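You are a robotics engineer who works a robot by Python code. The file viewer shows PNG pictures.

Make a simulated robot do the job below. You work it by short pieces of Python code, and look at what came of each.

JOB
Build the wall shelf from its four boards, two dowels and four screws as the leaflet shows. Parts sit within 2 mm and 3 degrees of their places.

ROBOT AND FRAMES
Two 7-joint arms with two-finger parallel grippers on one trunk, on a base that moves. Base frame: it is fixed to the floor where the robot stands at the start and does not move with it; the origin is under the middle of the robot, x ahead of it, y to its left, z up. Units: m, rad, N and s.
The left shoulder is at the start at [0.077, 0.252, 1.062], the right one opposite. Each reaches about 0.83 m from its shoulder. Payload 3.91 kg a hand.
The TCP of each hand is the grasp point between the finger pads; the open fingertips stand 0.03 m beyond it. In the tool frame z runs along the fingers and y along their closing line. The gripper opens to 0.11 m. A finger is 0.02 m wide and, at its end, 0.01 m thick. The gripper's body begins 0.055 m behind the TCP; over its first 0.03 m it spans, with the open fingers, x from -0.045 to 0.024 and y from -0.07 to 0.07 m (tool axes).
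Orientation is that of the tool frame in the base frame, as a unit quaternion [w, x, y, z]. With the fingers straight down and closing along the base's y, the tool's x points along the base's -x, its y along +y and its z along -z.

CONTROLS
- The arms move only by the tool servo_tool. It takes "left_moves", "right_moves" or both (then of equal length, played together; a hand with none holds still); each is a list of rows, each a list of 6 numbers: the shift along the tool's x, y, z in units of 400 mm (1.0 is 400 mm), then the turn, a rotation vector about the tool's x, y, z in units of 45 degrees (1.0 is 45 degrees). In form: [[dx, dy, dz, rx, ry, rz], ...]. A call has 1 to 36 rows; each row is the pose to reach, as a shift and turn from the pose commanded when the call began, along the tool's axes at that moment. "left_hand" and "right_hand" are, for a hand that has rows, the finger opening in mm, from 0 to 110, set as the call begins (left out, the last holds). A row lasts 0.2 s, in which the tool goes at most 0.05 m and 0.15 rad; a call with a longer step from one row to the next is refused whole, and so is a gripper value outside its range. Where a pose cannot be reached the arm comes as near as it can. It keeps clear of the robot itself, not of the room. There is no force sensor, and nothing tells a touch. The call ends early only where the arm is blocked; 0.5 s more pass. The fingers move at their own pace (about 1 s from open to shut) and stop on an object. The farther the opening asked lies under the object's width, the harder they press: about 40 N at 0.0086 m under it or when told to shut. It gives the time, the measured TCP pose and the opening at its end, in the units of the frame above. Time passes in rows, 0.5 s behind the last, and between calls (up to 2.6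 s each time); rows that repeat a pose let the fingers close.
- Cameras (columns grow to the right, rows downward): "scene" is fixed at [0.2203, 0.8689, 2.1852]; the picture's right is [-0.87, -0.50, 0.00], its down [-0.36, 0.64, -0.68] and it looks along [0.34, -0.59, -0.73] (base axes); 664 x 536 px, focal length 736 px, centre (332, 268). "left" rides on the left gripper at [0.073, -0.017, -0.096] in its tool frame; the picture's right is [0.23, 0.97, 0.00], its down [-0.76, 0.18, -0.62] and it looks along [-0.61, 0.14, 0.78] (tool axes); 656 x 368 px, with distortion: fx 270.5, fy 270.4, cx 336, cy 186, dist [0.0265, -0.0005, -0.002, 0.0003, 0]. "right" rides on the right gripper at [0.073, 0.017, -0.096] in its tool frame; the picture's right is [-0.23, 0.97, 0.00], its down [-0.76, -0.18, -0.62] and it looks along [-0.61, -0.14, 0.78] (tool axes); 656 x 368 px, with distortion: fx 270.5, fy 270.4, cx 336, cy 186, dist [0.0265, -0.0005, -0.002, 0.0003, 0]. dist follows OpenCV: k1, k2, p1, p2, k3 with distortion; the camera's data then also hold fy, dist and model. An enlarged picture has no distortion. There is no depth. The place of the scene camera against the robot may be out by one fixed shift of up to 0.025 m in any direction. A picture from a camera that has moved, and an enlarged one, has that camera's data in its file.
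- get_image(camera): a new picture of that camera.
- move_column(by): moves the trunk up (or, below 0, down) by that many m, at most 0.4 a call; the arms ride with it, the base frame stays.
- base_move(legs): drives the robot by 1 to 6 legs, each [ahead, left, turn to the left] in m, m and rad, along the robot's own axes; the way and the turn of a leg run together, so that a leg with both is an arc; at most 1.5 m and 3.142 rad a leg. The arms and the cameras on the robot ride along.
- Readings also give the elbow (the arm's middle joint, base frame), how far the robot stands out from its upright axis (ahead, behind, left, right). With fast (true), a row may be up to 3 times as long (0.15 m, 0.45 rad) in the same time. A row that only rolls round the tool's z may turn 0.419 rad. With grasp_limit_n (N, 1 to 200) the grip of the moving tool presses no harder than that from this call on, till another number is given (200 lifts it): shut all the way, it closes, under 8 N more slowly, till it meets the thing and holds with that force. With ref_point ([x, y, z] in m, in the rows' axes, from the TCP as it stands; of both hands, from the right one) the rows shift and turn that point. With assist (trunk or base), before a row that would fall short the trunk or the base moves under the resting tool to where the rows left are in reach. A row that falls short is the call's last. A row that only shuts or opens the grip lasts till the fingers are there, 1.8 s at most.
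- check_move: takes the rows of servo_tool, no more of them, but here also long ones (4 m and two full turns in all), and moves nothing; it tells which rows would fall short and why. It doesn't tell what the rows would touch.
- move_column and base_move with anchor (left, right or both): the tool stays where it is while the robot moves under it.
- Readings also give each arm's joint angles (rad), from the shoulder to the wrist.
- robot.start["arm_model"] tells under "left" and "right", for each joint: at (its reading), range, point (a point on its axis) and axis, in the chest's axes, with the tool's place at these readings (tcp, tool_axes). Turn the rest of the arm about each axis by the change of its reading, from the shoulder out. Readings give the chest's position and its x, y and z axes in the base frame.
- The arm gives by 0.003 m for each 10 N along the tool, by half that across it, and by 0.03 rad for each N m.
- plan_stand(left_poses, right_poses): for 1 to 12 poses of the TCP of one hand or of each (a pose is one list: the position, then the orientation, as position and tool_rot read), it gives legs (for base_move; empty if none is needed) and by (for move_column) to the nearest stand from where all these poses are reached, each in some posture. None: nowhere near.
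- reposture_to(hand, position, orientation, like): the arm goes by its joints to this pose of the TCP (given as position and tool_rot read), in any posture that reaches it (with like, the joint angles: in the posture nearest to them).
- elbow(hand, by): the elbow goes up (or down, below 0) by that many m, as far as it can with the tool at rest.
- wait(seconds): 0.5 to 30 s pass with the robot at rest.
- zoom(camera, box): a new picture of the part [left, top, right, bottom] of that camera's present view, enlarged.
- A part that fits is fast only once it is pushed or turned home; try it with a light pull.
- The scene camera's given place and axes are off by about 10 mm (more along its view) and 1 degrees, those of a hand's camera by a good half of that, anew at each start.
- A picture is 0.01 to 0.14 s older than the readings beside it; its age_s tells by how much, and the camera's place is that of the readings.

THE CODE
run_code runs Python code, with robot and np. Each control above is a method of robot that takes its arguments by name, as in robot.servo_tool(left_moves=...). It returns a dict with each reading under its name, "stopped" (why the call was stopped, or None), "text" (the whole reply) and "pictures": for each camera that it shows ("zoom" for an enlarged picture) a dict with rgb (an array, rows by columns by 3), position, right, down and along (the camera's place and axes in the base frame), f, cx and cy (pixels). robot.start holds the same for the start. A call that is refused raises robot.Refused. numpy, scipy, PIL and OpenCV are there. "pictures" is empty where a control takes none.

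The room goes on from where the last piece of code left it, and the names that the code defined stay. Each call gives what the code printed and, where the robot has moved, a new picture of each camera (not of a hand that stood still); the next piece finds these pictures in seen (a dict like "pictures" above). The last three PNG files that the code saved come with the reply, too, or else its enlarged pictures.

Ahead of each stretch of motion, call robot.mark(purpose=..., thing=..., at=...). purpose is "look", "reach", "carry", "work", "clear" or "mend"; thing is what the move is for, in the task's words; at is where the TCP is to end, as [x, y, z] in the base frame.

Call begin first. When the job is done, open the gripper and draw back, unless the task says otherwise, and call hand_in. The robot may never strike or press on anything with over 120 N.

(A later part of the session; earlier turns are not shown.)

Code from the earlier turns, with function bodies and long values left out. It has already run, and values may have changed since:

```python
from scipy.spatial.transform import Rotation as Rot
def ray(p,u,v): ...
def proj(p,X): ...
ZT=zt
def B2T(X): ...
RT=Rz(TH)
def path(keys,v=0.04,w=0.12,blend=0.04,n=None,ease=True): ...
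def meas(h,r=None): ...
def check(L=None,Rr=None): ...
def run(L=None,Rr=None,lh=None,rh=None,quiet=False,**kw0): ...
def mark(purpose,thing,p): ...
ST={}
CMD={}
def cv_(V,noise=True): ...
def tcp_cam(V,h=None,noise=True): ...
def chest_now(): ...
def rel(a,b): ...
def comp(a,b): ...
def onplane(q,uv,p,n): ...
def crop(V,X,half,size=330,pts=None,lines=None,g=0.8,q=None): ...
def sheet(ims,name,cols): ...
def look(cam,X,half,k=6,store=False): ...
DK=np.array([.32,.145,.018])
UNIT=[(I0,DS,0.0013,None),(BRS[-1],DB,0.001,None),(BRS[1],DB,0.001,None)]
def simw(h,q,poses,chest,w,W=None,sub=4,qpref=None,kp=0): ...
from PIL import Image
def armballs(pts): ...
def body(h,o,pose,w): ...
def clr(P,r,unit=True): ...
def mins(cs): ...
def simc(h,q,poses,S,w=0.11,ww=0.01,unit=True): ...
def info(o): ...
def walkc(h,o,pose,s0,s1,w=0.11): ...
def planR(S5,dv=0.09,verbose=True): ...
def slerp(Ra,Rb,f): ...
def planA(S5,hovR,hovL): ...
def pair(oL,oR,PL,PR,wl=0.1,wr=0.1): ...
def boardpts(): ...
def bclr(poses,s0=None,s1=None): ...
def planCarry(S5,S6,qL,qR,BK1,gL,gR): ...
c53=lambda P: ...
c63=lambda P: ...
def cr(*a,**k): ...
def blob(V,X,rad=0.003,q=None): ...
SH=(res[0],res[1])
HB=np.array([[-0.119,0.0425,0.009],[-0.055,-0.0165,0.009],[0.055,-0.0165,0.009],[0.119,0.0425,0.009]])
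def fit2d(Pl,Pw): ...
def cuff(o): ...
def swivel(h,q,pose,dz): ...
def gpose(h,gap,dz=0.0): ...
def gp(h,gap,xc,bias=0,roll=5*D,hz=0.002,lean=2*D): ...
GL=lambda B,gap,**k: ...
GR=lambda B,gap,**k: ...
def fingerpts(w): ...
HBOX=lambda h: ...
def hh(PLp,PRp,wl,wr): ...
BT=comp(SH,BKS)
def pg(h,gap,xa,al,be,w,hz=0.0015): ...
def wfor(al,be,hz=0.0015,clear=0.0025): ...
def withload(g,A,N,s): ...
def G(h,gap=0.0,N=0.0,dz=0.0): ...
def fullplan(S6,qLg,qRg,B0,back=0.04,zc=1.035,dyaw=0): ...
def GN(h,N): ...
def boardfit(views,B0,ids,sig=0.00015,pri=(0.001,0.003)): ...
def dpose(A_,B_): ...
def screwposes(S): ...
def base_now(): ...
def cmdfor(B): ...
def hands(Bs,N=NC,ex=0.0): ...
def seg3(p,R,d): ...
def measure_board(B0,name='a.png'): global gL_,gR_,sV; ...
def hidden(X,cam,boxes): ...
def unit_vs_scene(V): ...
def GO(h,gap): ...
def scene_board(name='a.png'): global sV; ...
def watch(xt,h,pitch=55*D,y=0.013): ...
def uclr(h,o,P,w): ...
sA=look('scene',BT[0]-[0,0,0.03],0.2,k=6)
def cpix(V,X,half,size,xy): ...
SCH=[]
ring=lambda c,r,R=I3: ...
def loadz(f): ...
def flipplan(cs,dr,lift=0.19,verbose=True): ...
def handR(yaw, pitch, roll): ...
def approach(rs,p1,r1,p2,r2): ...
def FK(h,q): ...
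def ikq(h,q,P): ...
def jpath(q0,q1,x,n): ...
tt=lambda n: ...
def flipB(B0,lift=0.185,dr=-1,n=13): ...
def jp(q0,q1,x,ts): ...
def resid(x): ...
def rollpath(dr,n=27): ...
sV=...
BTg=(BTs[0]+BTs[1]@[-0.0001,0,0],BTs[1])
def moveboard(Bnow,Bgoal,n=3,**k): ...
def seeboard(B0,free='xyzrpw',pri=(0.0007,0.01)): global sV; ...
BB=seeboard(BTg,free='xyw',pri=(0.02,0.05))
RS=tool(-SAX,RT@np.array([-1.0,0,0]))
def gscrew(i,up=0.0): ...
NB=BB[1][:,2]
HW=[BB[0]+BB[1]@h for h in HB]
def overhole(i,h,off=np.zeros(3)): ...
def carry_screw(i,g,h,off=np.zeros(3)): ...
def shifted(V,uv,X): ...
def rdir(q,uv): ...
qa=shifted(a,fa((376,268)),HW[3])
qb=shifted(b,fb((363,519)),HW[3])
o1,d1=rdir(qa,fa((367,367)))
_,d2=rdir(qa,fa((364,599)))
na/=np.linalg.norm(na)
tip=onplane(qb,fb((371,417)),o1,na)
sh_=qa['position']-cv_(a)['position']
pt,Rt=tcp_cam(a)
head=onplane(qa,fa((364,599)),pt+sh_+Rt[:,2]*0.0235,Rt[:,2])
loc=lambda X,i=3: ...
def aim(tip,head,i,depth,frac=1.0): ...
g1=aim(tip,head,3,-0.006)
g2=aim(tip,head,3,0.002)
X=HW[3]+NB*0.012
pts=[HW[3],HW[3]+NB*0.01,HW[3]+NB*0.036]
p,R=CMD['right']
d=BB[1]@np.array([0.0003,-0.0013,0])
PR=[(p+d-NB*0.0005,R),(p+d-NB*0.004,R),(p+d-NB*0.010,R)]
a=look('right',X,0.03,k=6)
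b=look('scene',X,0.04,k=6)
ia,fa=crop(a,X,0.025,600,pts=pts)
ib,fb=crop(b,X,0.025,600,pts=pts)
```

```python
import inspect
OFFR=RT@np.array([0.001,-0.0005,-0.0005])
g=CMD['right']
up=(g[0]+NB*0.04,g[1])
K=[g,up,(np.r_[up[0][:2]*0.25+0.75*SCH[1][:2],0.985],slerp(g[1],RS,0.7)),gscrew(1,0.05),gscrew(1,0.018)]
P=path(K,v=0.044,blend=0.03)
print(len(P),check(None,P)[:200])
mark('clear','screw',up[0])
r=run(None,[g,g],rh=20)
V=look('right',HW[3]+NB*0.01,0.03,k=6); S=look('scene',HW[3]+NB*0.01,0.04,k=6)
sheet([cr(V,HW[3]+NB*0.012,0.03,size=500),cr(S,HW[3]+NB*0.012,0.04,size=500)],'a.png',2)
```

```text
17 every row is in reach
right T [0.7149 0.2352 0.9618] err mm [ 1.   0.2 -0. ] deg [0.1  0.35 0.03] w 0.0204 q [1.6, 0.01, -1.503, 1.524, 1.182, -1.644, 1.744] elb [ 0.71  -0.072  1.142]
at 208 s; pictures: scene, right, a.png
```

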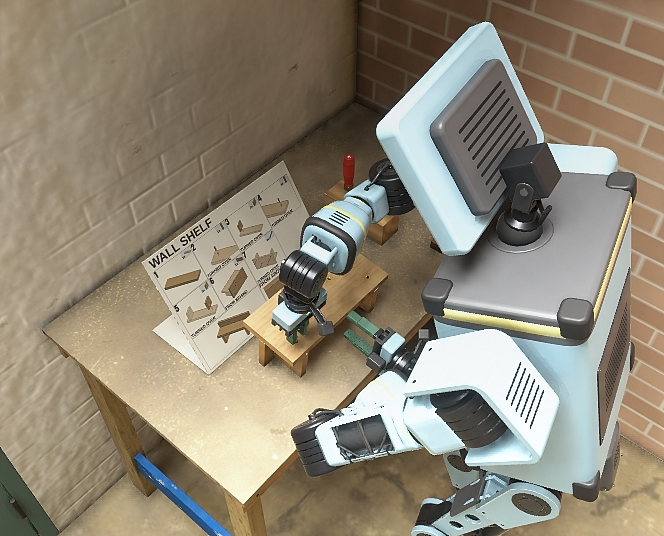

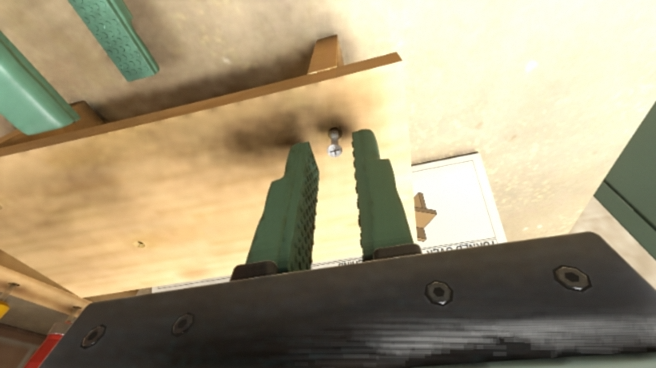

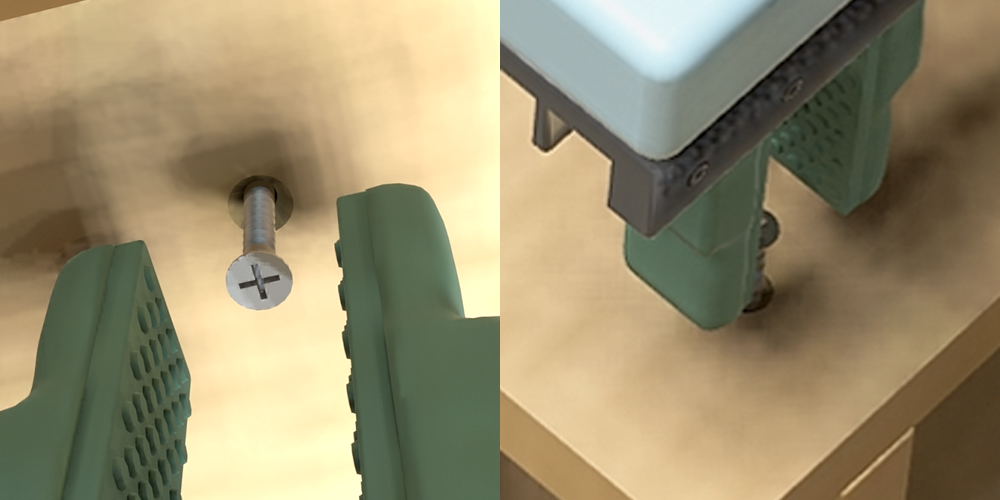

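```python
def headh(V,i,uv_head,uv_hole):
    q=shifted(V,uv_hole,HW[i]); o,d=rdir(q,uv_head)
    A=np.c_[NB,-d]; t=np.linalg.lstsq(A,o-HW[i],rcond=None)[0]; return t[0],np.linalg.norm(HW[i]+NB*t[0]-o-d*t[1])
im,f=crop(V,HW[3]+NB*0.012,0.03,size=500)
print(headh(V,3,f((259,281)),f((261,202))), (onplane(cv_(V),f((261,202)),HW[3],NB)-HW[3])*1e3)
mark('reach','screw',gscrew(1)[0])
r=run(None,P)
V=look('right',SCH[1],0.03,k=6)
sheet([cr(V,SCH[1],0.03,size=600,pts=[SCH[1]])],'a.png',1)
```

```text
(np.float64(0.01916081594765406), np.float64(0.00023863149828942095)) [0.5008 1.2274 0.0304]
right T [ 0.6981 -0.3339  0.8832] err mm [ 1.6 -0.9 -2.7] deg [ 0.09 -0.18  0.12] w 0.0204 q [1.222, 1.632, -1.459, 2.073, 1.393, -1.133, 0.705] elb [ 0.489 -0.498  1.222]
at 211 s; pictures: scene, right, a.png
```

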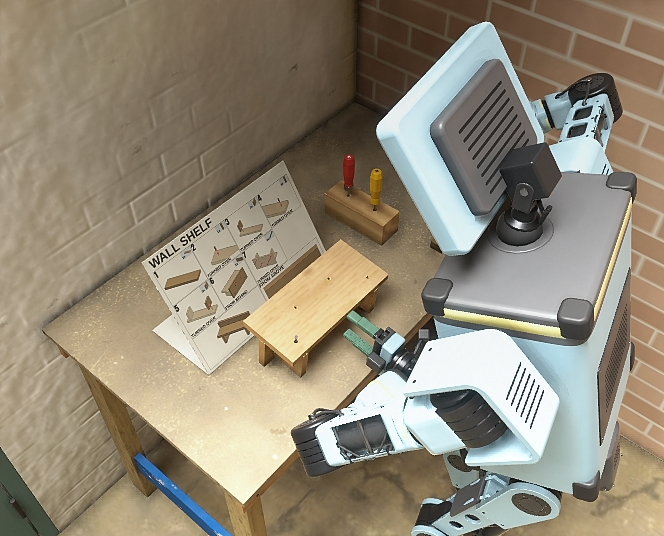

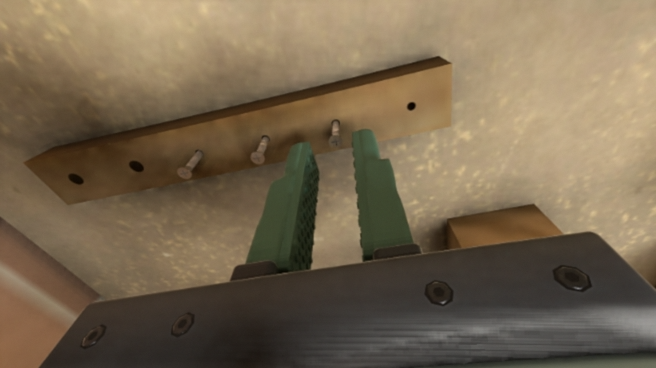

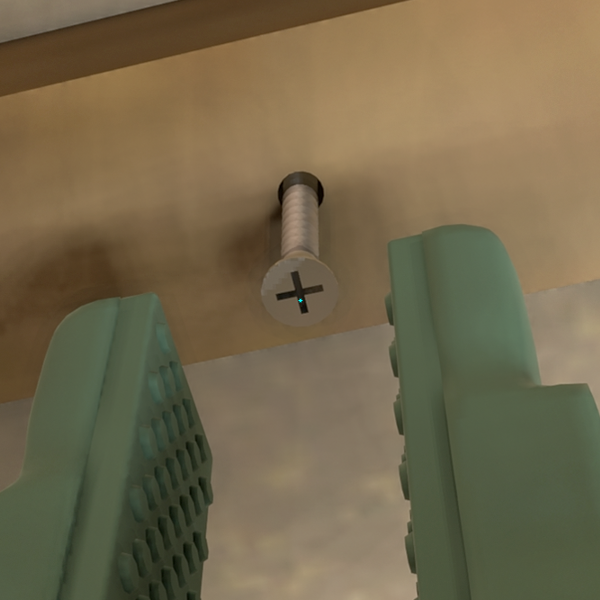

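```python
print(DK)
g=gscrew(1)
r=run(None,path([CMD['right'],g],n=2))
r=run(None,[g]*4,rh=0,grasp_limit_n=20)
V=look('right',SCH[1],0.03,k=6)
sheet([cr(V,SCH[1],0.03,size=600,pts=[SCH[1]])],'a.png',1)
```

```text
[0.32  0.145 0.018]
right T [ 0.6975 -0.3344  0.8661] err mm [ 2.  -1.8 -1.9] deg [ 0.09 -0.18  0.12] w 0.0204 q [1.19, 1.606, -1.48, 2.047, 1.363, -1.087, 0.717] elb [ 0.496 -0.496  1.213]
right T [ 0.6975 -0.3344  0.866 ] err mm [ 2.  -1.8 -2. ] deg [ 0.09 -0.18  0.12] w 0.0062 q [1.19, 1.606, -1.482, 2.047, 1.363, -1.087, 0.716] elb [ 0.496 -0.496  1.213]
at 214 s; pictures: scene, right, a.png
```

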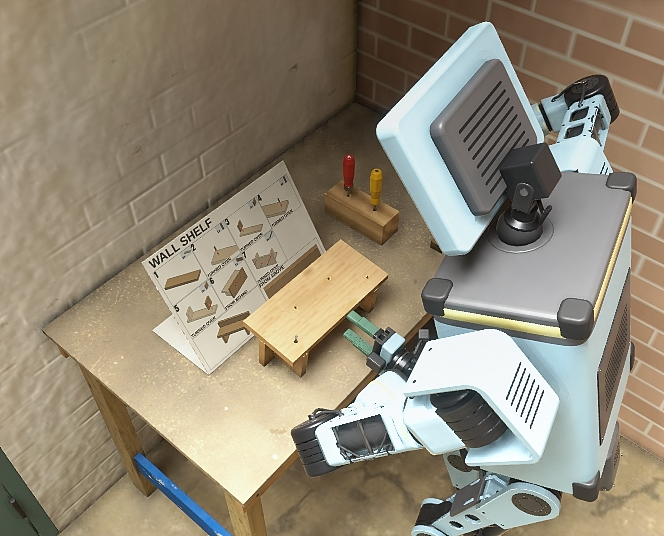

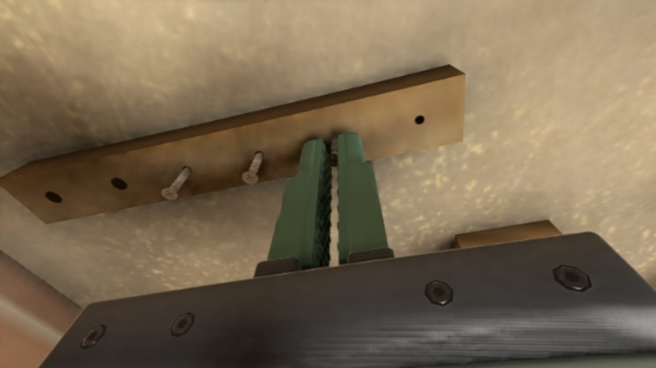

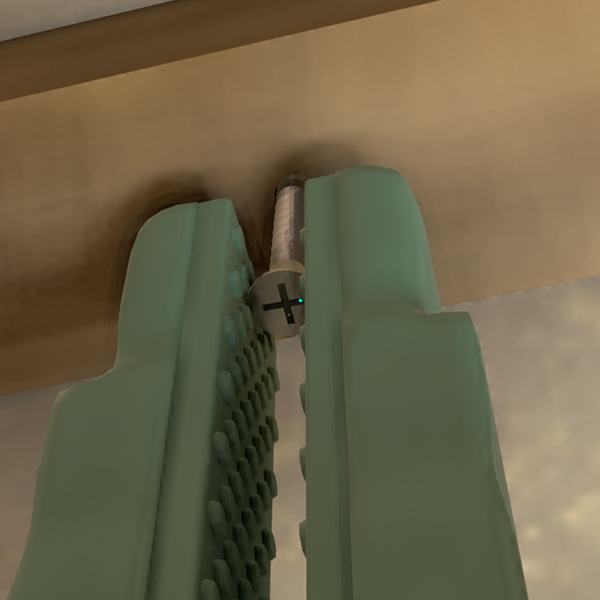

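```python
off=RT@np.array([0.001,0.0,0.0])
P=carry_screw(2,CMD['right'],0.005,off)
print(len(P),check(None,P)[:100])
mark('carry','screw',overhole(2,-0.011)[0])
r=run(None,P)
def seescrew(i,half=0.03):
    global V,S,fV,fS
    V=look('right',HW[i]+NB*0.015,half,k=6); S=look('scene',HW[i]+NB*0.015,0.03,k=6)
    a,fV=crop(V,HW[i]+NB*0.010,0.015,size=600); b,fS=crop(S,HW[i]+NB*0.015,0.03,size=600)
    sheet([a,b],'a.png',2)
seescrew(2)
```

```text
16 every row is in reach
right T [0.7688 0.1671 0.9853] err mm [-0.1 -1.8 -0.4] deg [0.21 0.07 0.17] w 0.0062 q [1.628, 0.216, -1.429, 1.611, 1.232, -1.672, 1.609] elb [ 0.726 -0.141  1.149]
at 217 s; pictures: scene, right, a.png
```

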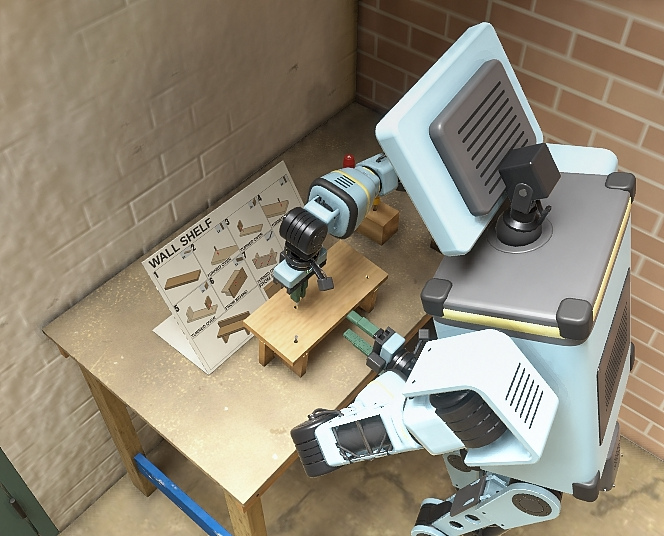

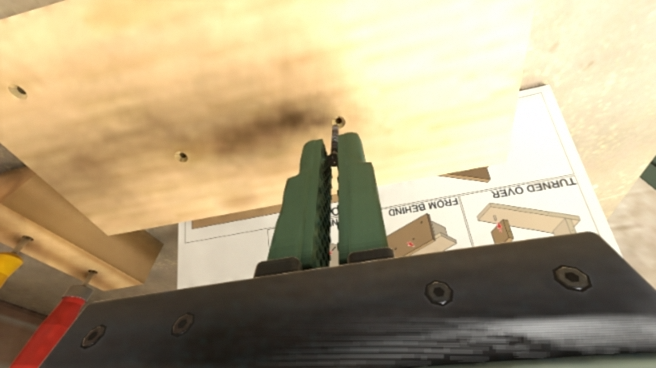

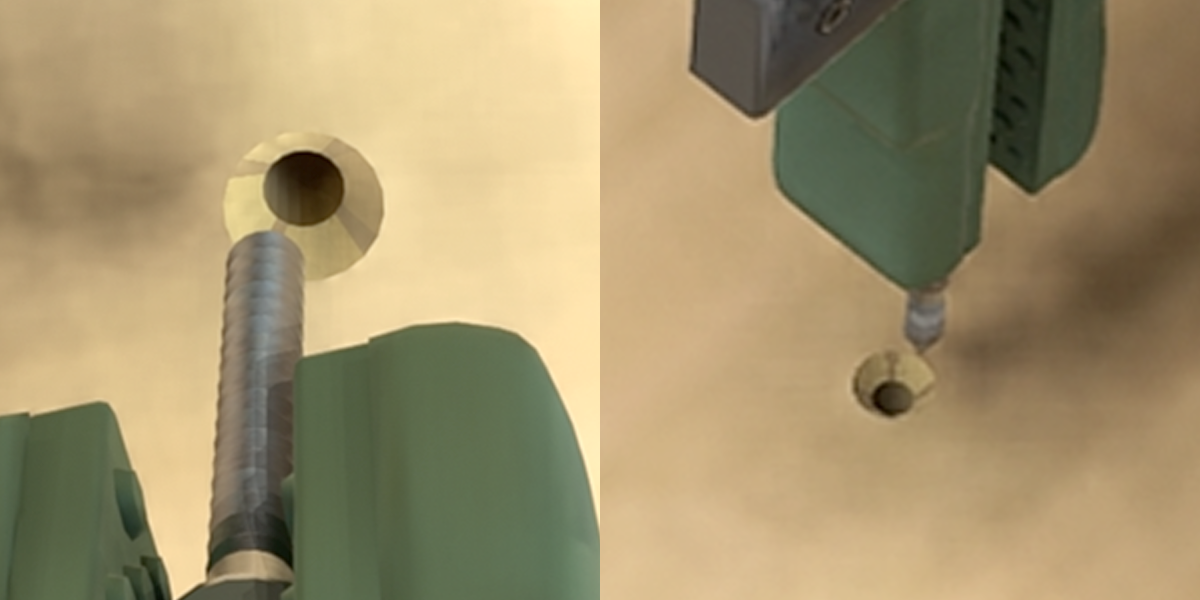

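```python
def tipfix(i,hV,aV,bV,hS,tS,headV=None):
    """hV hole px in hand crop; aV,bV two px on screw's centre line (tip end, head end); hS hole px in scene crop; tS tip px in scene"""
    qV=shifted(V,fV(hV),HW[i]); qS=shifted(S,fS(hS),HW[i])
    o,da=rdir(qV,fV(aV)); _,db=rdir(qV,fV(bV)); n=np.cross(da,db); n/=np.linalg.norm(n)
    os_,ds=rdir(qS,fS(tS)); t=((o-os_)@n)/(ds@n); X=os_+t*ds
    p,R=meas('right')[:2]
    print('tip vs hole (board frame mm)',(BB[1].T@(X-HW[i])*1e3).round(2),'in tool',(R.T@(X-p)*1e3).round(2),'cond',ds@n)
    print('hand px of that',(proj(qV,X)[0]-fV((0,0)))/(fV((1,0))-fV((0,0)))[0], 'NB lean vs plane deg',np.degrees(NB@n))
    # two-ray triangulation
    A=np.c_[da,-ds]; tt=np.linalg.lstsq(A,os_-o,rcond=None)[0]; Y=(o+tt[0]*da+os_+tt[1]*ds)/2
    print('two-ray',(BB[1].T@(Y-HW[i])*1e3).round(2),'gap',np.linalg.norm(o+tt[0]*da-os_-tt[1]*ds)*1e3,'in tool',(R.T@(Y-p)*1e3).round(2))
    return X,Y,qV,qS
print(meas('right'))
X,Y,qV,qS=tipfix(2,(303,205),(267,240),(251,545),(293,384),(322,352))
```

```text
(array([0.786 , 0.0338, 0.9853]), array([[-0.9754,  0.1873,  0.1165],
       [ 0.1863,  0.9823, -0.019 ],
       [-0.118 ,  0.0031, -0.993 ]]))
tip vs hole (board frame mm) [-1.34  2.3   6.68] in tool [ 1.11  0.25 61.06] cond 0.3413761348319053
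hand px of that [267.7163 226.3459] NB lean vs plane deg -1.2404004174049097
two-ray [-1.53  1.86  6.5 ] gap 0.6593178946132427 in tool [ 0.68  0.05 61.24]
at 217 s; pictures: none, as the robot has not moved
```

```python
tip=(X+Y)/2
p,R=CMD['right']
d=HW[2]-NB*0.001-tip
lat=d-NB*(d@NB)
r=run(None,[(p+lat+NB*(d@NB)*0.45,R),(p+d,R)])
seescrew(2)
```

```text
right T [0.7718 0.1679 0.9774] err mm [-0.1 -2.4 -1. ] deg [ 0.34 -0.15  0.18] w 0.0062 q [1.618, 0.209, -1.436, 1.593, 1.22, -1.658, 1.599] elb [ 0.726 -0.138  1.146]
at 218 s; pictures: scene, right, a.png
```

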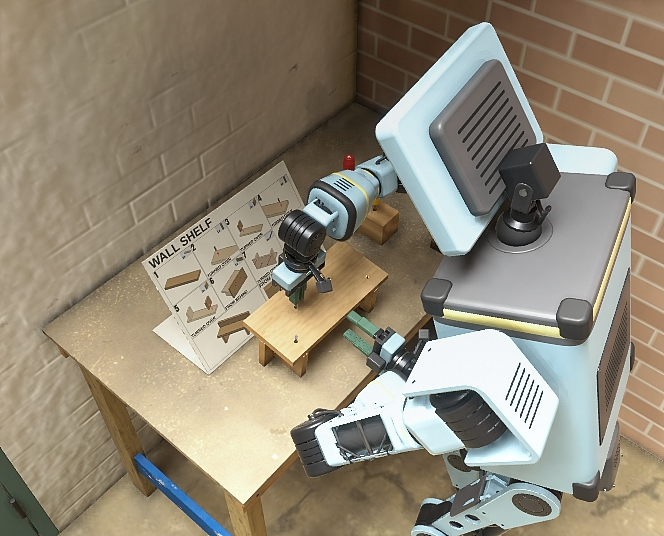

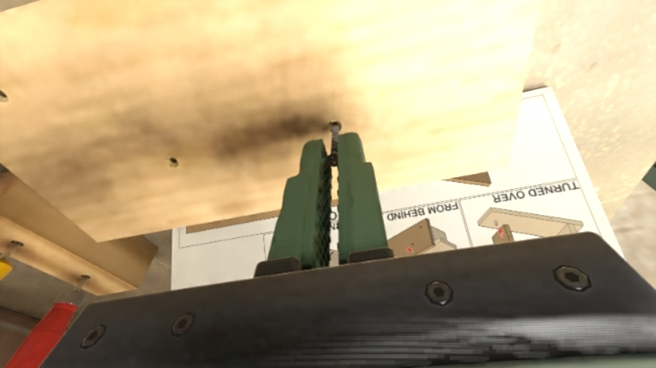

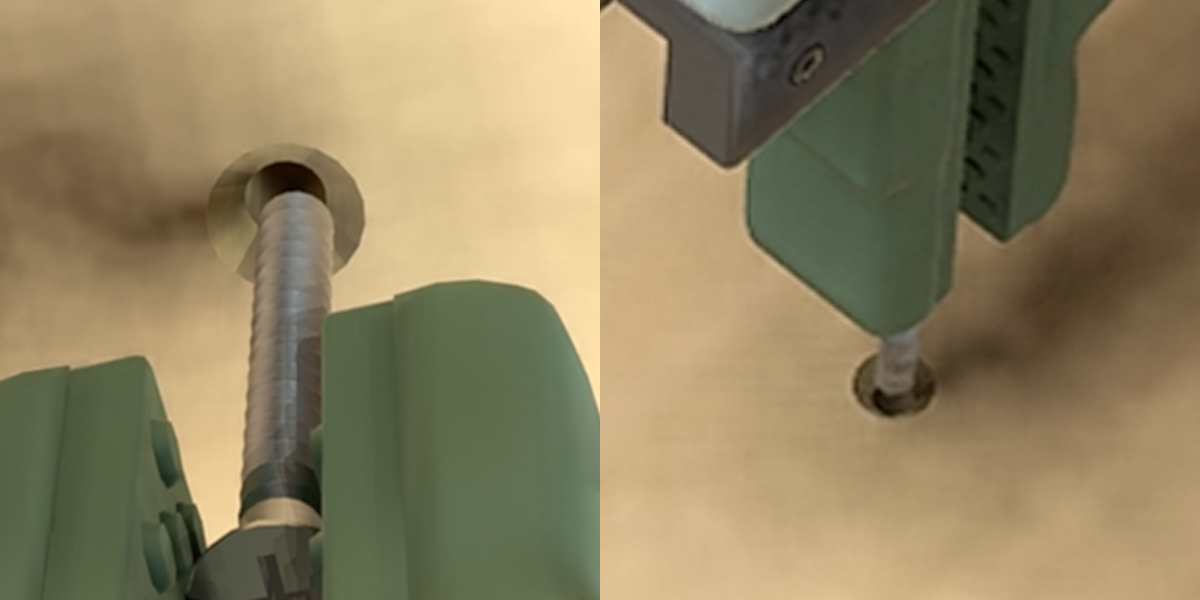

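```python
p,R=CMD['right']
c=-BB[1][:,0]*0.0006-BB[1][:,1]*0.0002
r=run(None,[(p+c-NB*0.002,R),(p+c-NB*0.006,R),(p+c-NB*0.010,R)])
seescrew(2)
```

```text
right T [0.7739 0.1688 0.9677] err mm [ 0.6 -0.8 -0.8] deg [ 0.23 -0.15  0.06] w 0.0062 q [1.602, 0.209, -1.445, 1.58, 1.204, -1.642, 1.588] elb [ 0.723 -0.14   1.14 ]
at 219 s; pictures: scene, right, a.png
```

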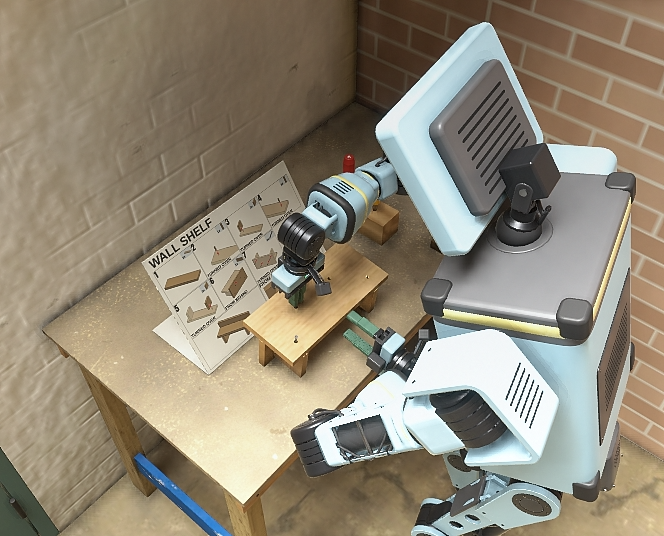

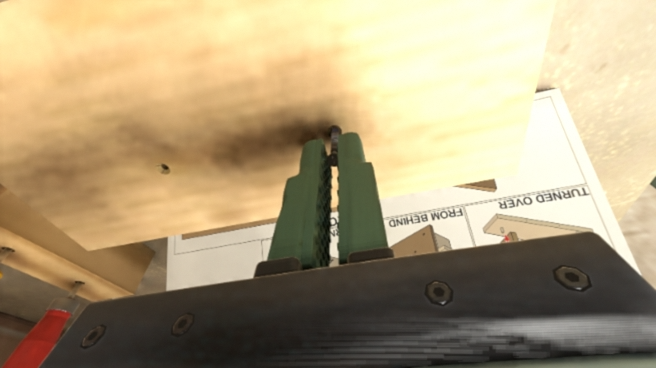

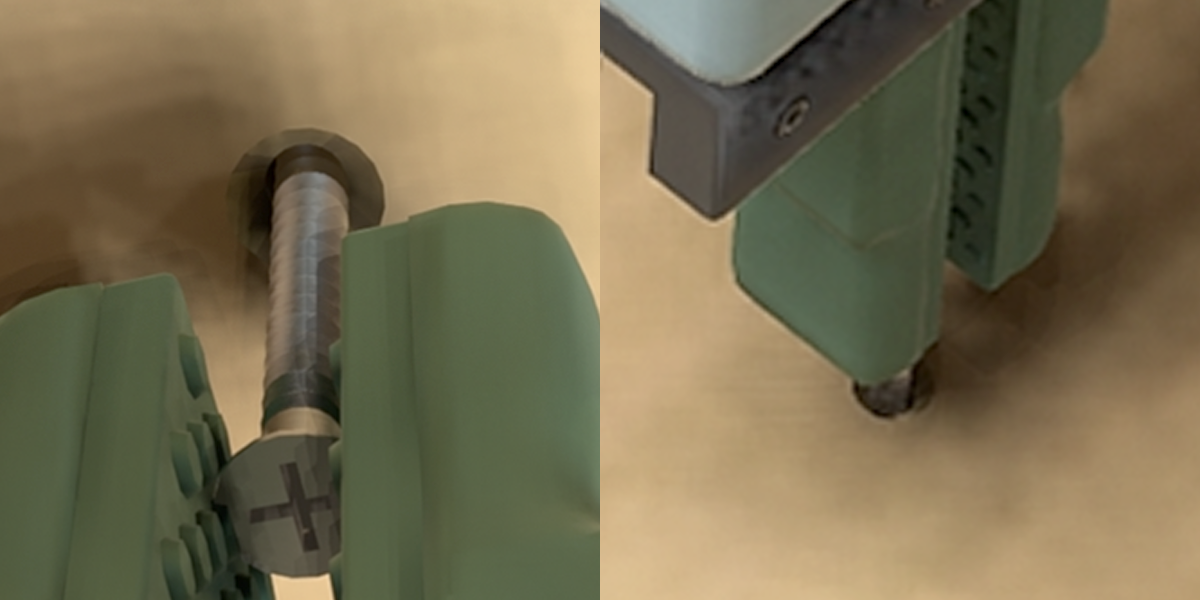

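```python
def release_and_next(i,j):
    g=CMD['right']; up=(g[0]+NB*0.04,g[1])
    mark('clear','screw',up[0])
    run(None,[g,g],rh=20)
    V=look('right',HW[i]+NB*0.01,0.03,k=6)
    a,f=crop(V,HW[i]+NB*0.012,0.02,size=500)
    return V,a,f,g,up
V2,a,f2,g,up=release_and_next(2,2)
K=[g,up,(np.r_[up[0][:2]*0.25+0.75*SCH[2][:2],0.985],slerp(g[1],RS,0.7)),gscrew(2,0.05),gscrew(2,0.018)]
P=path(K,v=0.044,blend=0.03)
print(len(P),check(None,P)[:200])
o=simw('right',ST['right']['q'] if isinstance(ST.get('right'),dict) and 'q' in ST['right'] else [1.602, 0.209, -1.445, 1.58, 1.204, -1.642, 1.588],P+[gscrew(2)],chest_now(),0.0)
print(info(o),min(B2T(x[3][3])[1] for x in o))
B=seeboard(BB,free='xyw',pri=(0.02,0.05))
sheet([a],'a.png',1)
```

```text
right T [0.774  0.1689 0.9675] err mm [ 0.7 -0.7 -1. ] deg [ 0.23 -0.15  0.06] w 0.0202 q [1.602, 0.209, -1.445, 1.58, 1.204, -1.642, 1.588] elb [ 0.723 -0.14   1.14 ]
17 every row is in reach
q [ 1.26  1.68 -1.56  1.98  1.43 -1.06  0.56] elb [ 0.475 -0.501  1.224] reach 0.493 err 0.0000 limmargin 0.23 -0.5038884141508044
board vs place mm [ 0.43  0.47 -0.  ] deg [ 0.    0.   -0.16]
at 220 s; pictures: scene, right, a.png
```

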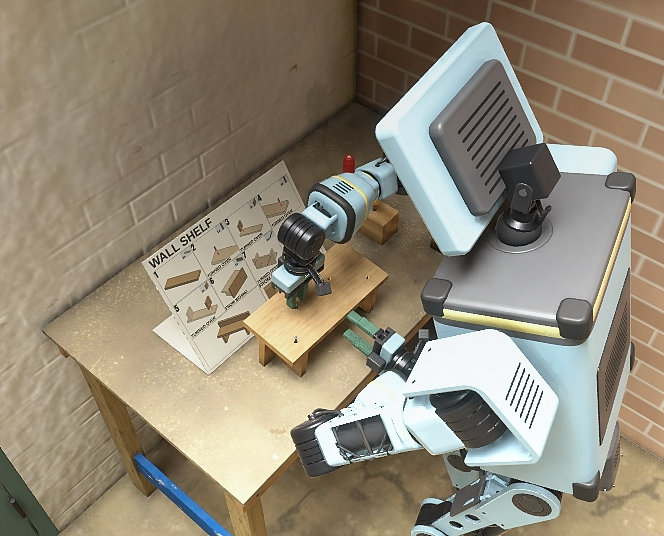

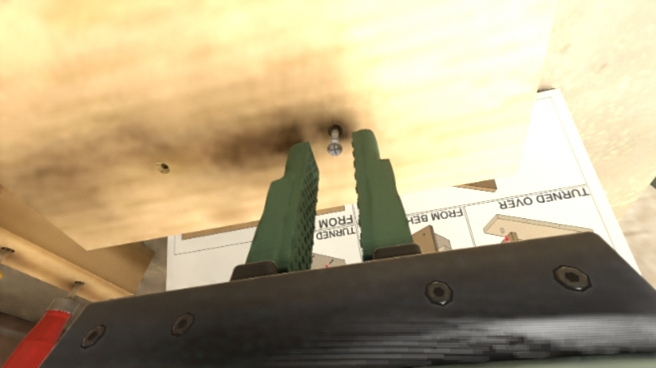

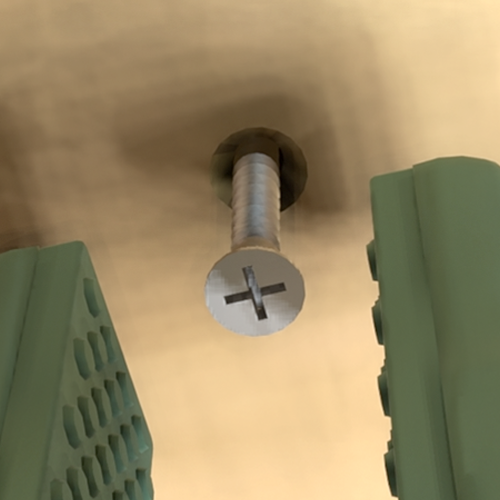

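```python
print(headh(V2,2,f2((255,293)),f2((259,171))))
mark('reach','screw',gscrew(2)[0])
r=run(None,P)
B=seeboard(BB,free='xyw',pri=(0.02,0.05))
V=look('right',SCH[2],0.03,k=6)
sheet([cr(V,SCH[2],0.03,size=600,pts=[SCH[2]]),cr(sV,(HW[2]+HW[3])/2,0.07,size=600,pts=[HW[2],HW[3],HW[2]+NB*0.02,HW[3]+NB*0.02])],'a.png',2)
```

```text
(np.float64(0.02037674020475183), np.float64(0.0002869055721432405))
right T [ 0.6985 -0.3776  0.8852] err mm [ 2.3  0.5 -0.7] deg [-0.03 -0.19  0.13] w 0.0202 q [1.307, 1.691, -1.562, 1.99, 1.45, -1.1, 0.55] elb [ 0.47  -0.502  1.23 ]
board vs place mm [ 0.54  0.62 -0.  ] deg [-0.   -0.   -0.26]
at 225 s; pictures: scene, right, a.png
```

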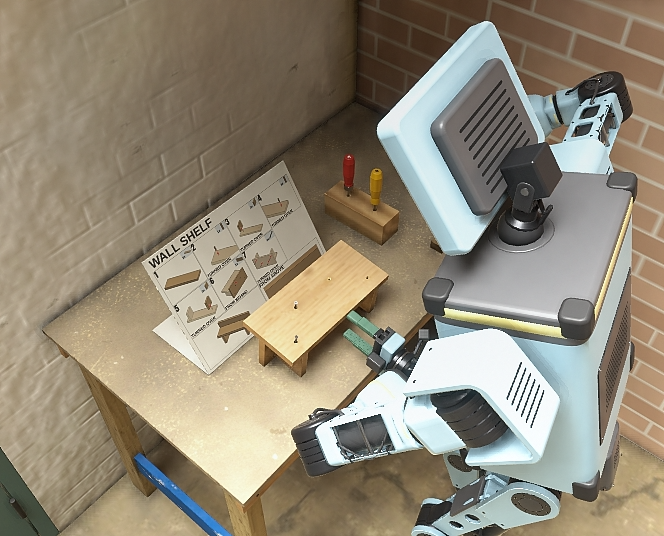

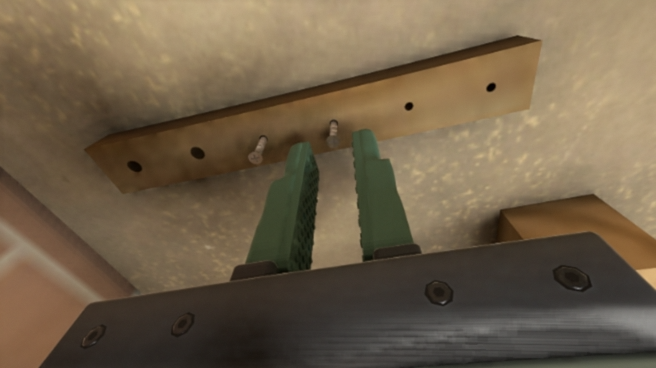

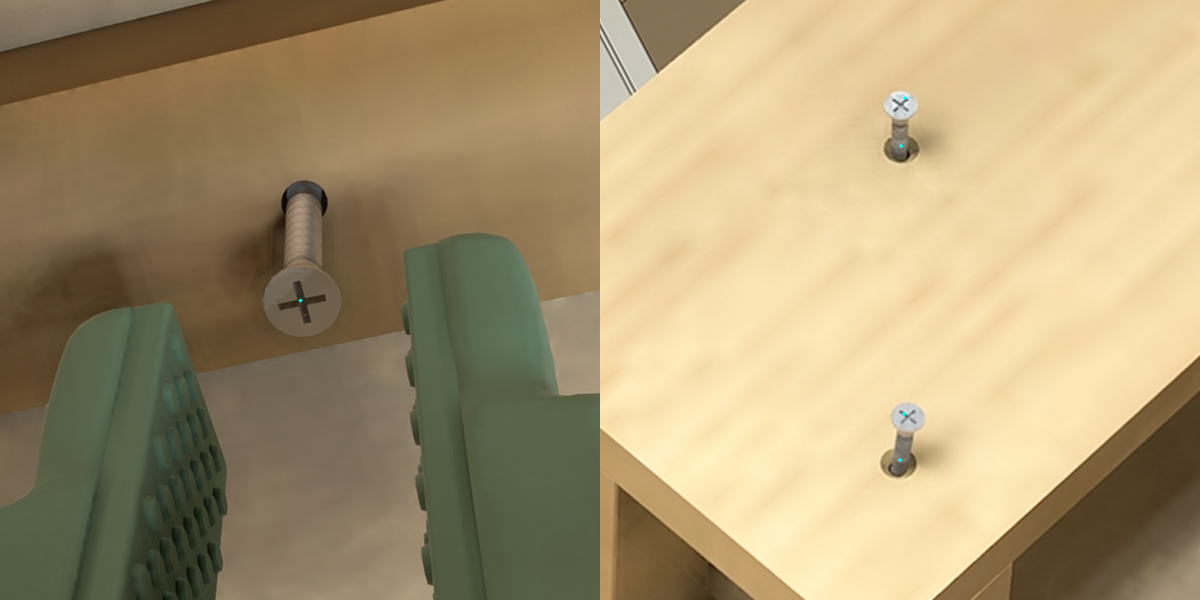

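```python
u=unit_vs_scene(sV)
print(HB)
for k in range(2):
    B=seeboard(BB,free='xyw',pri=(0.02,0.05))
print([ (BB[1].T@(B[0]+B[1]@h-w)*1e3).round(2) for h,w in zip(HB,HW)])
print([ (BB[1].T@(BB[0]+BB[1]@h-w)*1e3).round(2) for h,w in zip(HB,HW)])
```

```text
fit [0.7853 0.1129 0.8507] rv [ -1.13 -96.85  -0.96] n [189] med 0.198 moved [ 0.24 -0.67 -3.32] sd [0.06 0.09 0.36]
[[-0.119   0.0425  0.009 ]
 [-0.055  -0.0165  0.009 ]
 [ 0.055  -0.0165  0.009 ]
 [ 0.119   0.0425  0.009 ]]
board vs place mm [ 0.54  0.62 -0.  ] deg [ 0.   -0.   -0.26]
board vs place mm [ 0.54  0.62 -0.  ] deg [ 0.    0.   -0.26]
[array([ 0.82,  1.31, -0.  ]), array([0.59, 1.05, 0.  ]), array([0.59, 0.62, 0.  ]), array([0.82, 0.36, 0.  ])]
[array([0., 0., 0.]), array([0., 0., 0.]), array([0., 0., 0.]), array([0., 0., 0.])]
at 225 s; pictures: 2361_zoom.png, 2362_zoom.png, 2363_zoom.png
```

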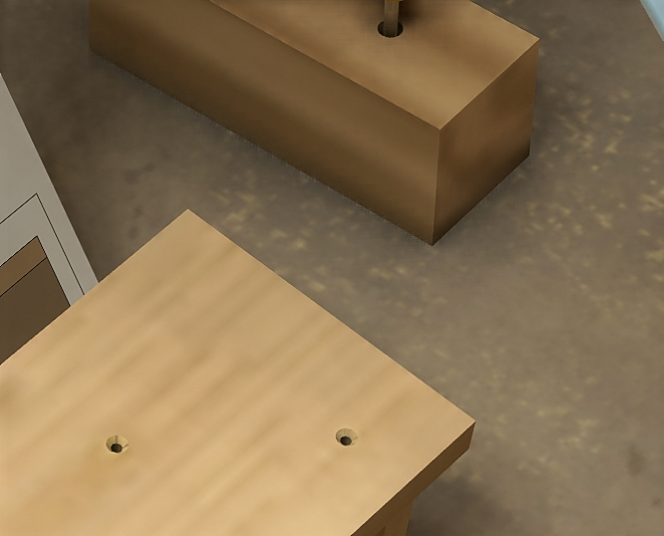

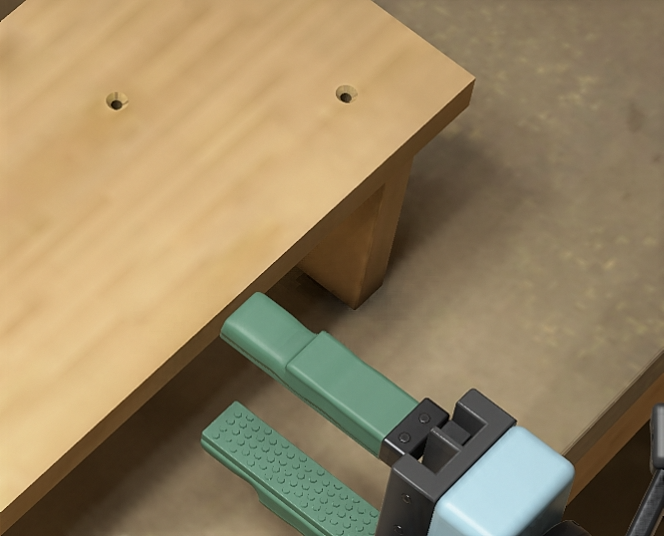

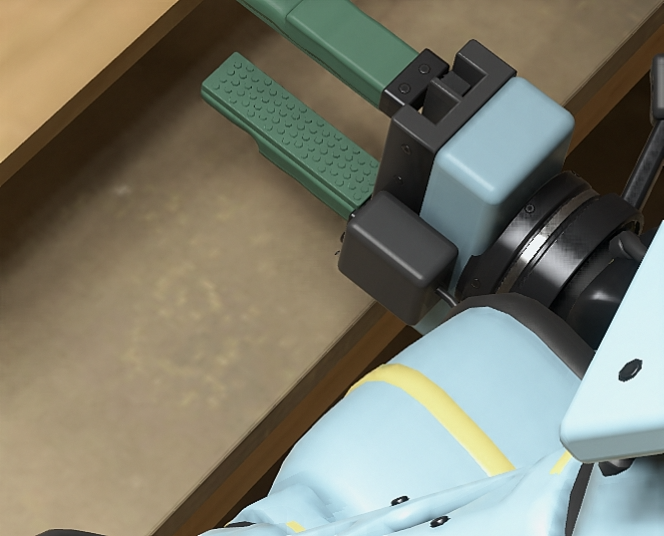

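```python
print(type(u),len(u))
U=(u[0],u[1])
BTn=comp(U,rel(SH,BTg))
print('unit moved (board frame)',dpose(BTn,BTg))
print('board vs moved unit',dpose(B,BTn))
sheet([cr(sV,HW[0],0.012,size=400,pts=[HW[0]]),cr(sV,HW[1],0.012,size=400,pts=[HW[1]])],'a.png',2)
```

```text
<class 'tuple'> 2
unit moved (board frame) mm [-0.59 -0.25 -0.03] deg [ 0.    0.02 -0.19]
board vs moved unit mm [1.13 0.87 0.03] deg [-0.   -0.02 -0.07]
at 225 s; pictures: a.png
```

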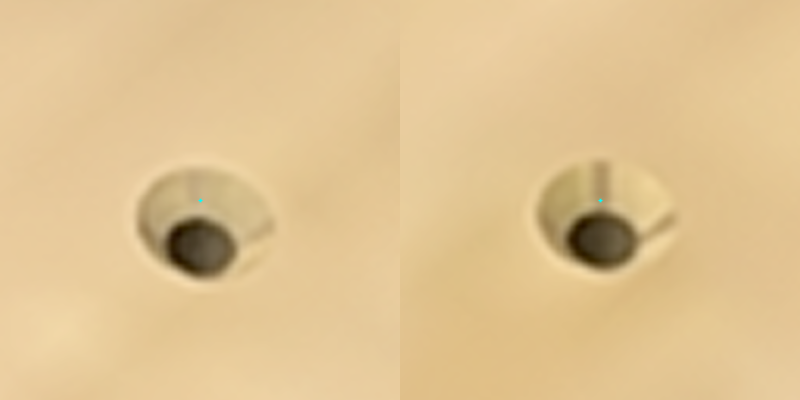

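```python
a,fa=crop(sV,HW[2]+NB*0.01,0.014,size=600); b,fb=crop(sV,HW[3]+NB*0.01,0.014,size=600)
sheet([a,b],'a.png',2)
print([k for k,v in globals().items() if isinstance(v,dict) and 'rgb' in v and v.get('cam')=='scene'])
import glob,os
fs=sorted(glob.glob('/workdir/runs/start0/*'),key=os.path.getmtime); print(len(fs)); print([os.path.basename(f) for f in fs[-200:] if 'zoom' not in f])
```

```text
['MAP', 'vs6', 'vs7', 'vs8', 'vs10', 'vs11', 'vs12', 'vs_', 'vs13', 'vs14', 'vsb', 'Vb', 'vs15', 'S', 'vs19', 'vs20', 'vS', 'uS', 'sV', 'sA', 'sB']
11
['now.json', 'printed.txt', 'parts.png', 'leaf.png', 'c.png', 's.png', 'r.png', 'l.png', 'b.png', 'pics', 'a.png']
at 225 s; pictures: a.png
```

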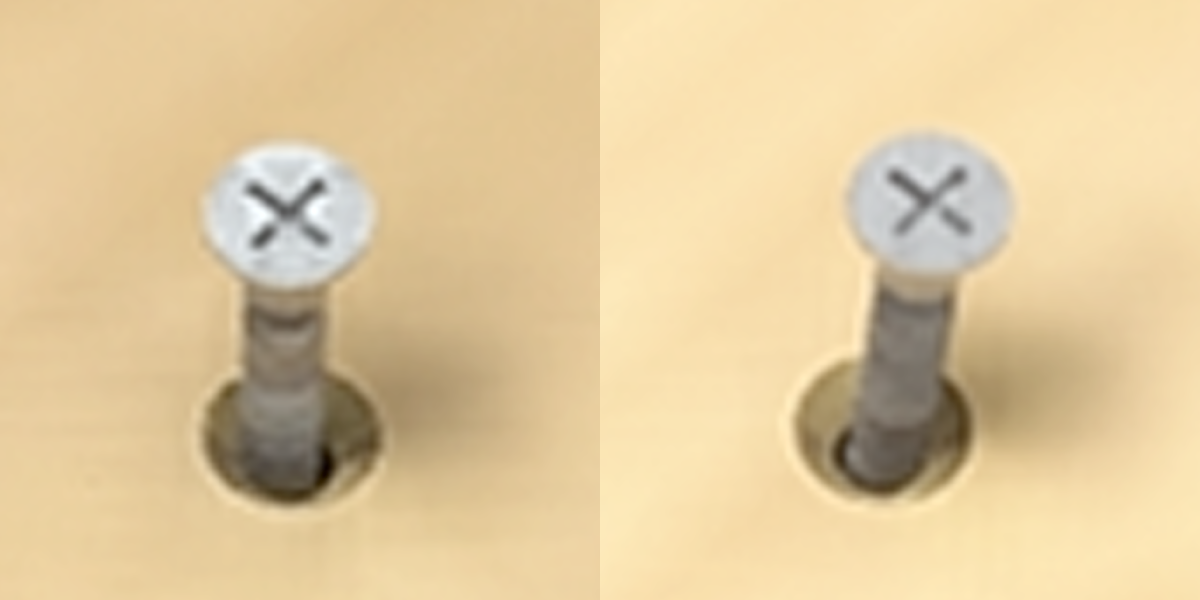

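```python
def tri2(q1,uv1,q2,uv2):
    o1,d1=rdir(q1,uv1);o2,d2=rdir(q2,uv2);t=np.linalg.lstsq(np.c_[d1,-d2],o2-o1,rcond=None)[0]
    a=o1+t[0]*d1;b=o2+t[1]*d2;return (a+b)/2,np.linalg.norm(a-b)
H,gap=tri2(shifted(V2,f2((259,171)),HW[2]),f2((255,293)),shifted(sV,fa((292,438)),HW[2]),fa((289,215)))
print((BB[1].T@(H-HW[2])*1e3).round(2),gap)
o,d=rdir(shifted(sV,fb((284,430)),HW[3]),fb((330,202)))
for h in (0.018,0.019,0.020,0.021):
    t=((HW[3]+NB*h-o)@NB)/(d@NB); print(h,(BB[1].T@(o+t*d-HW[3])*1e3).round(2))
fs=sorted(glob.glob('/workdir/runs/start0/pics/*'),key=os.path.getmtime); print(len(fs)); print([os.path.basename(f) for f in fs[-330:] if 'zoom' not in f])
```

```text
[-0.8  -2.12 15.94] 0.0006081456314638625
0.018 [-1.89  0.02 18.  ]
0.019 [-1.4  0.4 19. ]
0.02 [-0.91  0.79 20.  ]
0.021 [-0.42  1.18 21.  ]
4736
['1943_scene.png', '490_scene.png', '1615_scene.png', '1632_left.png', '1238_right.png', '591_left.png', '790_left.png', '2262_right.png', '1434_left.png', '775_scene.json', '2223_right.json', '1129_right.json', '1838_scene.json', '242_scene.png', '244_left.png', '1782_right.json', '348_scene.json', '2197_scene.json', '212_right.json', '2237_scene.png', '2002_right.png', '396_scene.png', '1774_scene.json', '913_right.json', '1816_right.png', '1624_scene.json', '1940_left.png', '2258_right.json', '701_right.json', '761_left.json', '974_left.json', '157_left.png', '1092_right.json', '1319_left.png', '1848_left.png', '670_scene.png', '539_left.png', '1460_left.json', '2320_left.png', '773_scene.json', '348_right.json', '2247_left.png', '761_right.json', '001_scene.json', '661_right.png', '1818_scene.png', '447_right.png', '490_scene.json', '1091_left.json', '374_left.png', '1633_scene.png', '1091_scene.png', '168_right.png', '2119_scene.png', '255_left.json',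 '377_scene.png', '2285_right.png', '443_scene.json', '000_right.json', '808_right.json', '1632_left.json', '658_right.png', '382_right.json', '398_right.json', '2034_scene.png', '1925_left.png', '2261_right.json', '913_scene.png', '1816_right.json', '1732_left.json', '733_scene.png', '911_left.png', '738_left.png', '2237_left.png', '1864_scene.png', '488_right.png', '1571_scene.png', '2119_left.json', '212_right.png', '2189_right.json', '1624_left.png', '1487_left.png', '877_scene.json', '1345_left.json']
at 225 s; pictures: none, as the robot has not moved
```

```python
L2=look('left',HW[2]+NB*0.01,0.03,k=6); L3=look('left',HW[3]+NB*0.01,0.03,k=6)
a,fl2=crop(L2,HW[2]+NB*0.01,0.025,size=600,pts=[HW[2],HW[2]+NB*0.02]); b,fl3=crop(L3,HW[3]+NB*0.01,0.025,size=600,pts=[HW[3],HW[3]+NB*0.02])
sheet([a,b],'a.png',2)
Image.fromarray(robot.get_image(camera='left')['pictures']['left']['rgb']).save('b.png')
```

```text
at 225 s; pictures: a.png, b.png
```

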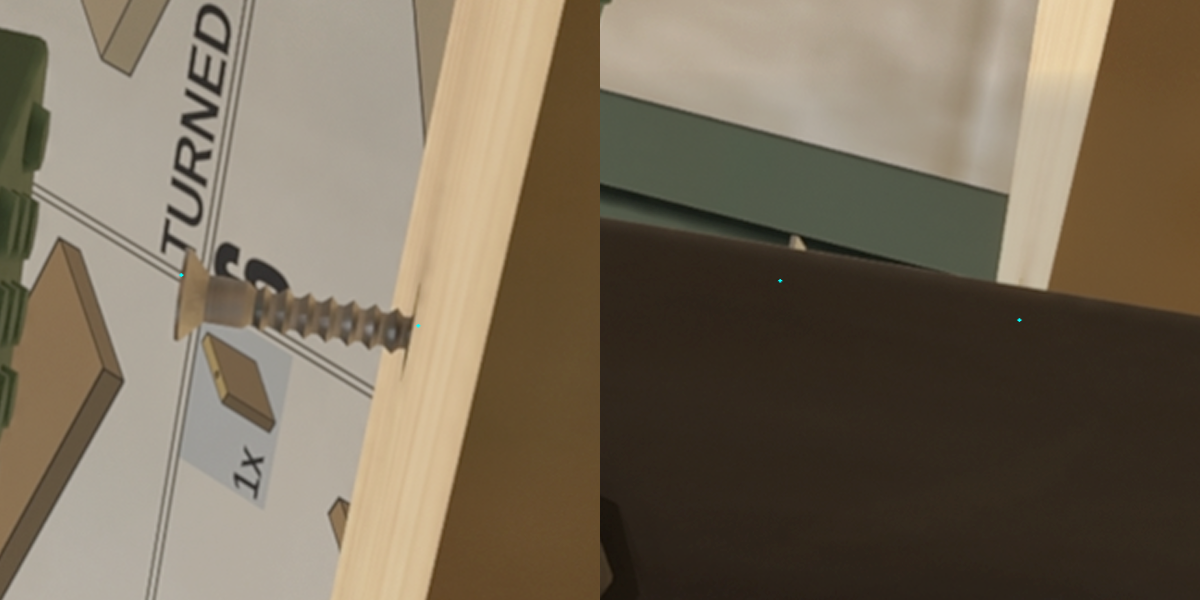

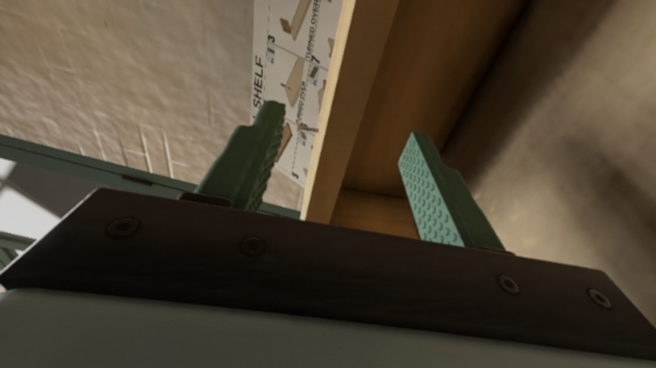

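```python
ims=[]
for nm in ['vS','uS','sA','sB','sV']:
    W=globals()[nm]
    print(nm,W['rgb'].shape,[ (k,W[k]) for k in W if k in('t','time')])
    try:
        ims.append(cr(W,BT[0]-[0,0,0.03],0.2,size=400))
        u_=unit_vs_scene(W); print(dpose(comp((u_[0],u_[1]),rel(SH,BTg)),BTg))
    except Exception as e: print('x',e)
sheet(ims,'a.png',3)
```

```text
vS (1608, 1992, 3) []
fit [0.7848 0.1136 0.8507] rv [ -1.12 -96.85  -0.95] n [137] med 0.133 moved [-0.22 -0.02 -3.12] sd [0.13 0.09 0.8 ]
mm [0.05 0.22 0.03] deg [ 0.    0.02 -0.18]
uS (2144, 2656, 3) []
fit [0.785  0.1137 0.8507] rv [ -0.97 -96.85  -0.81] n [161] med 0.148 moved [-0.04  0.12  0.05] sd [0.07 0.07 0.35]
mm [0.12 0.04 0.  ] deg [-0. -0.  0.]
sA (1224, 1224, 3) []
fit [0.7847 0.1138 0.8507] rv [ -0.96 -96.85  -0.81] n [175] med 0.115 moved [-0.31  0.19  0.11] sd [0.05 0.06 0.25]
mm [0.18 0.31 0.04] deg [-0.   -0.    0.01]
sB (840, 840, 3) []
fit [0.7847 0.1139 0.8507] rv [ -0.97 -96.85  -0.81] n [55] med 0.041 moved [-0.34  0.27  0.06] sd [0.08 0.09 0.51]
mm [0.26 0.34 0.04] deg [-0. -0.  0.]
sV (1224, 1224, 3) []
fit [0.7852 0.1129 0.8507] rv [ -1.13 -96.85  -0.95] n [190] med 0.199 moved [ 0.22 -0.65 -3.27] sd [0.07 0.09 0.37]
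mm [-0.57 -0.23 -0.03] deg [ 0.    0.02 -0.19]
at 225 s; pictures: a.png
```

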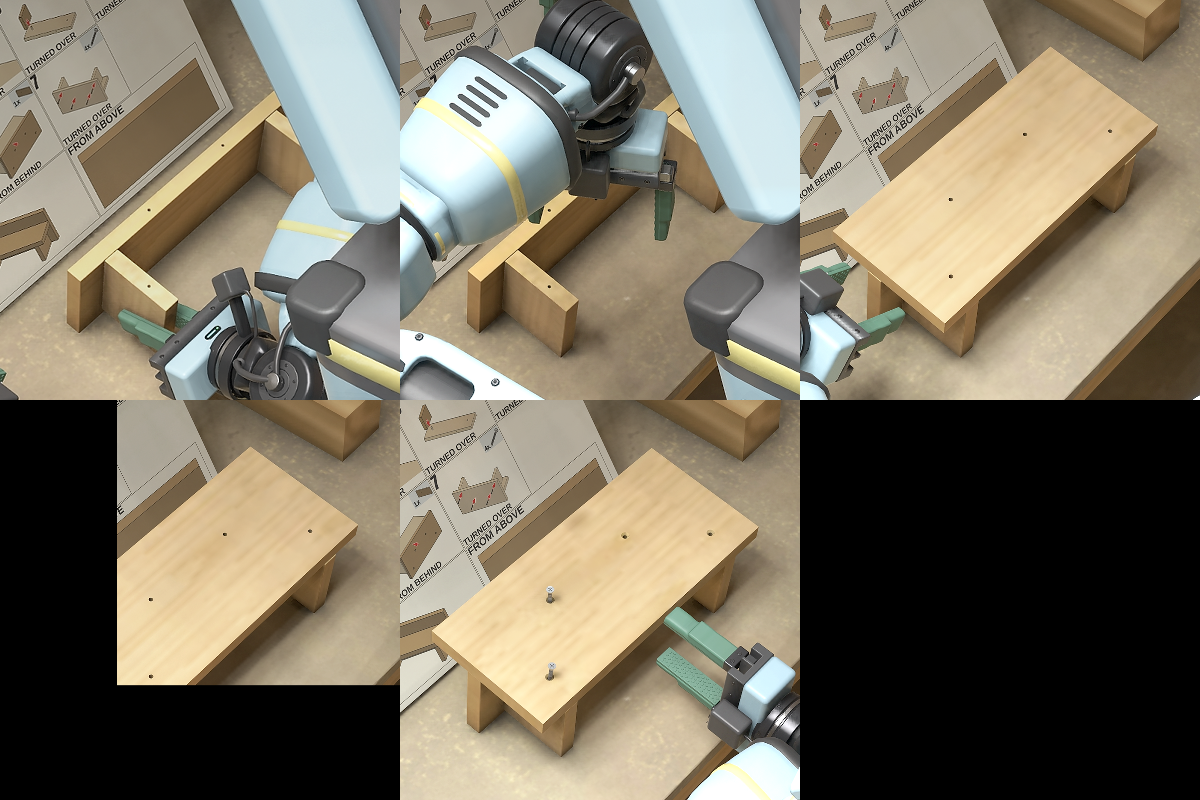

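```python
print(UNIT)
def corners(P,Dm): return [P[0]+P[1]@(np.array([a,b,c])*Dm/2) for a in(-1,1) for b in(-1,1) for c in(-1,1)]
q=cv_(sV); 
def at(px): # pixel of the 400px sheet -> point on bench
    im,f=crop(sV,BT[0]-[0,0,0.03],0.2,size=400); return onplane(q,f(px),np.array([0,0,ZT]),np.array([0,0,1.]))
pts=[at((80,332)),at((163,353)),at((314,210))]
ims=[]
for W in (sA,sV):
    for X_ in pts: ims.append(cr(W,X_+[0,0,0.008],0.018,size=400,pts=[X_]))
sheet(ims,'a.png',3)
```

```text
[((array([0., 0., 0.]), array([[1., 0., 0.],
       [0., 1., 0.],
       [0., 0., 1.]])), array([0.1  , 0.32 , 0.018]), 0.0013, None), ((array([ 0.005, -0.119,  0.049]), array([[ 1.,  0.,  0.],
       [ 0.,  0., -1.],
       [ 0.,  1.,  0.]])), array([0.09 , 0.08 , 0.018]), 0.001, None), ((array([0.005, 0.119, 0.049]), array([[ 1.,  0.,  0.],
       [ 0.,  0., -1.],
       [ 0.,  1.,  0.]])), array([0.09 , 0.08 , 0.018]), 0.001, None)]
at 225 s; pictures: a.png
```

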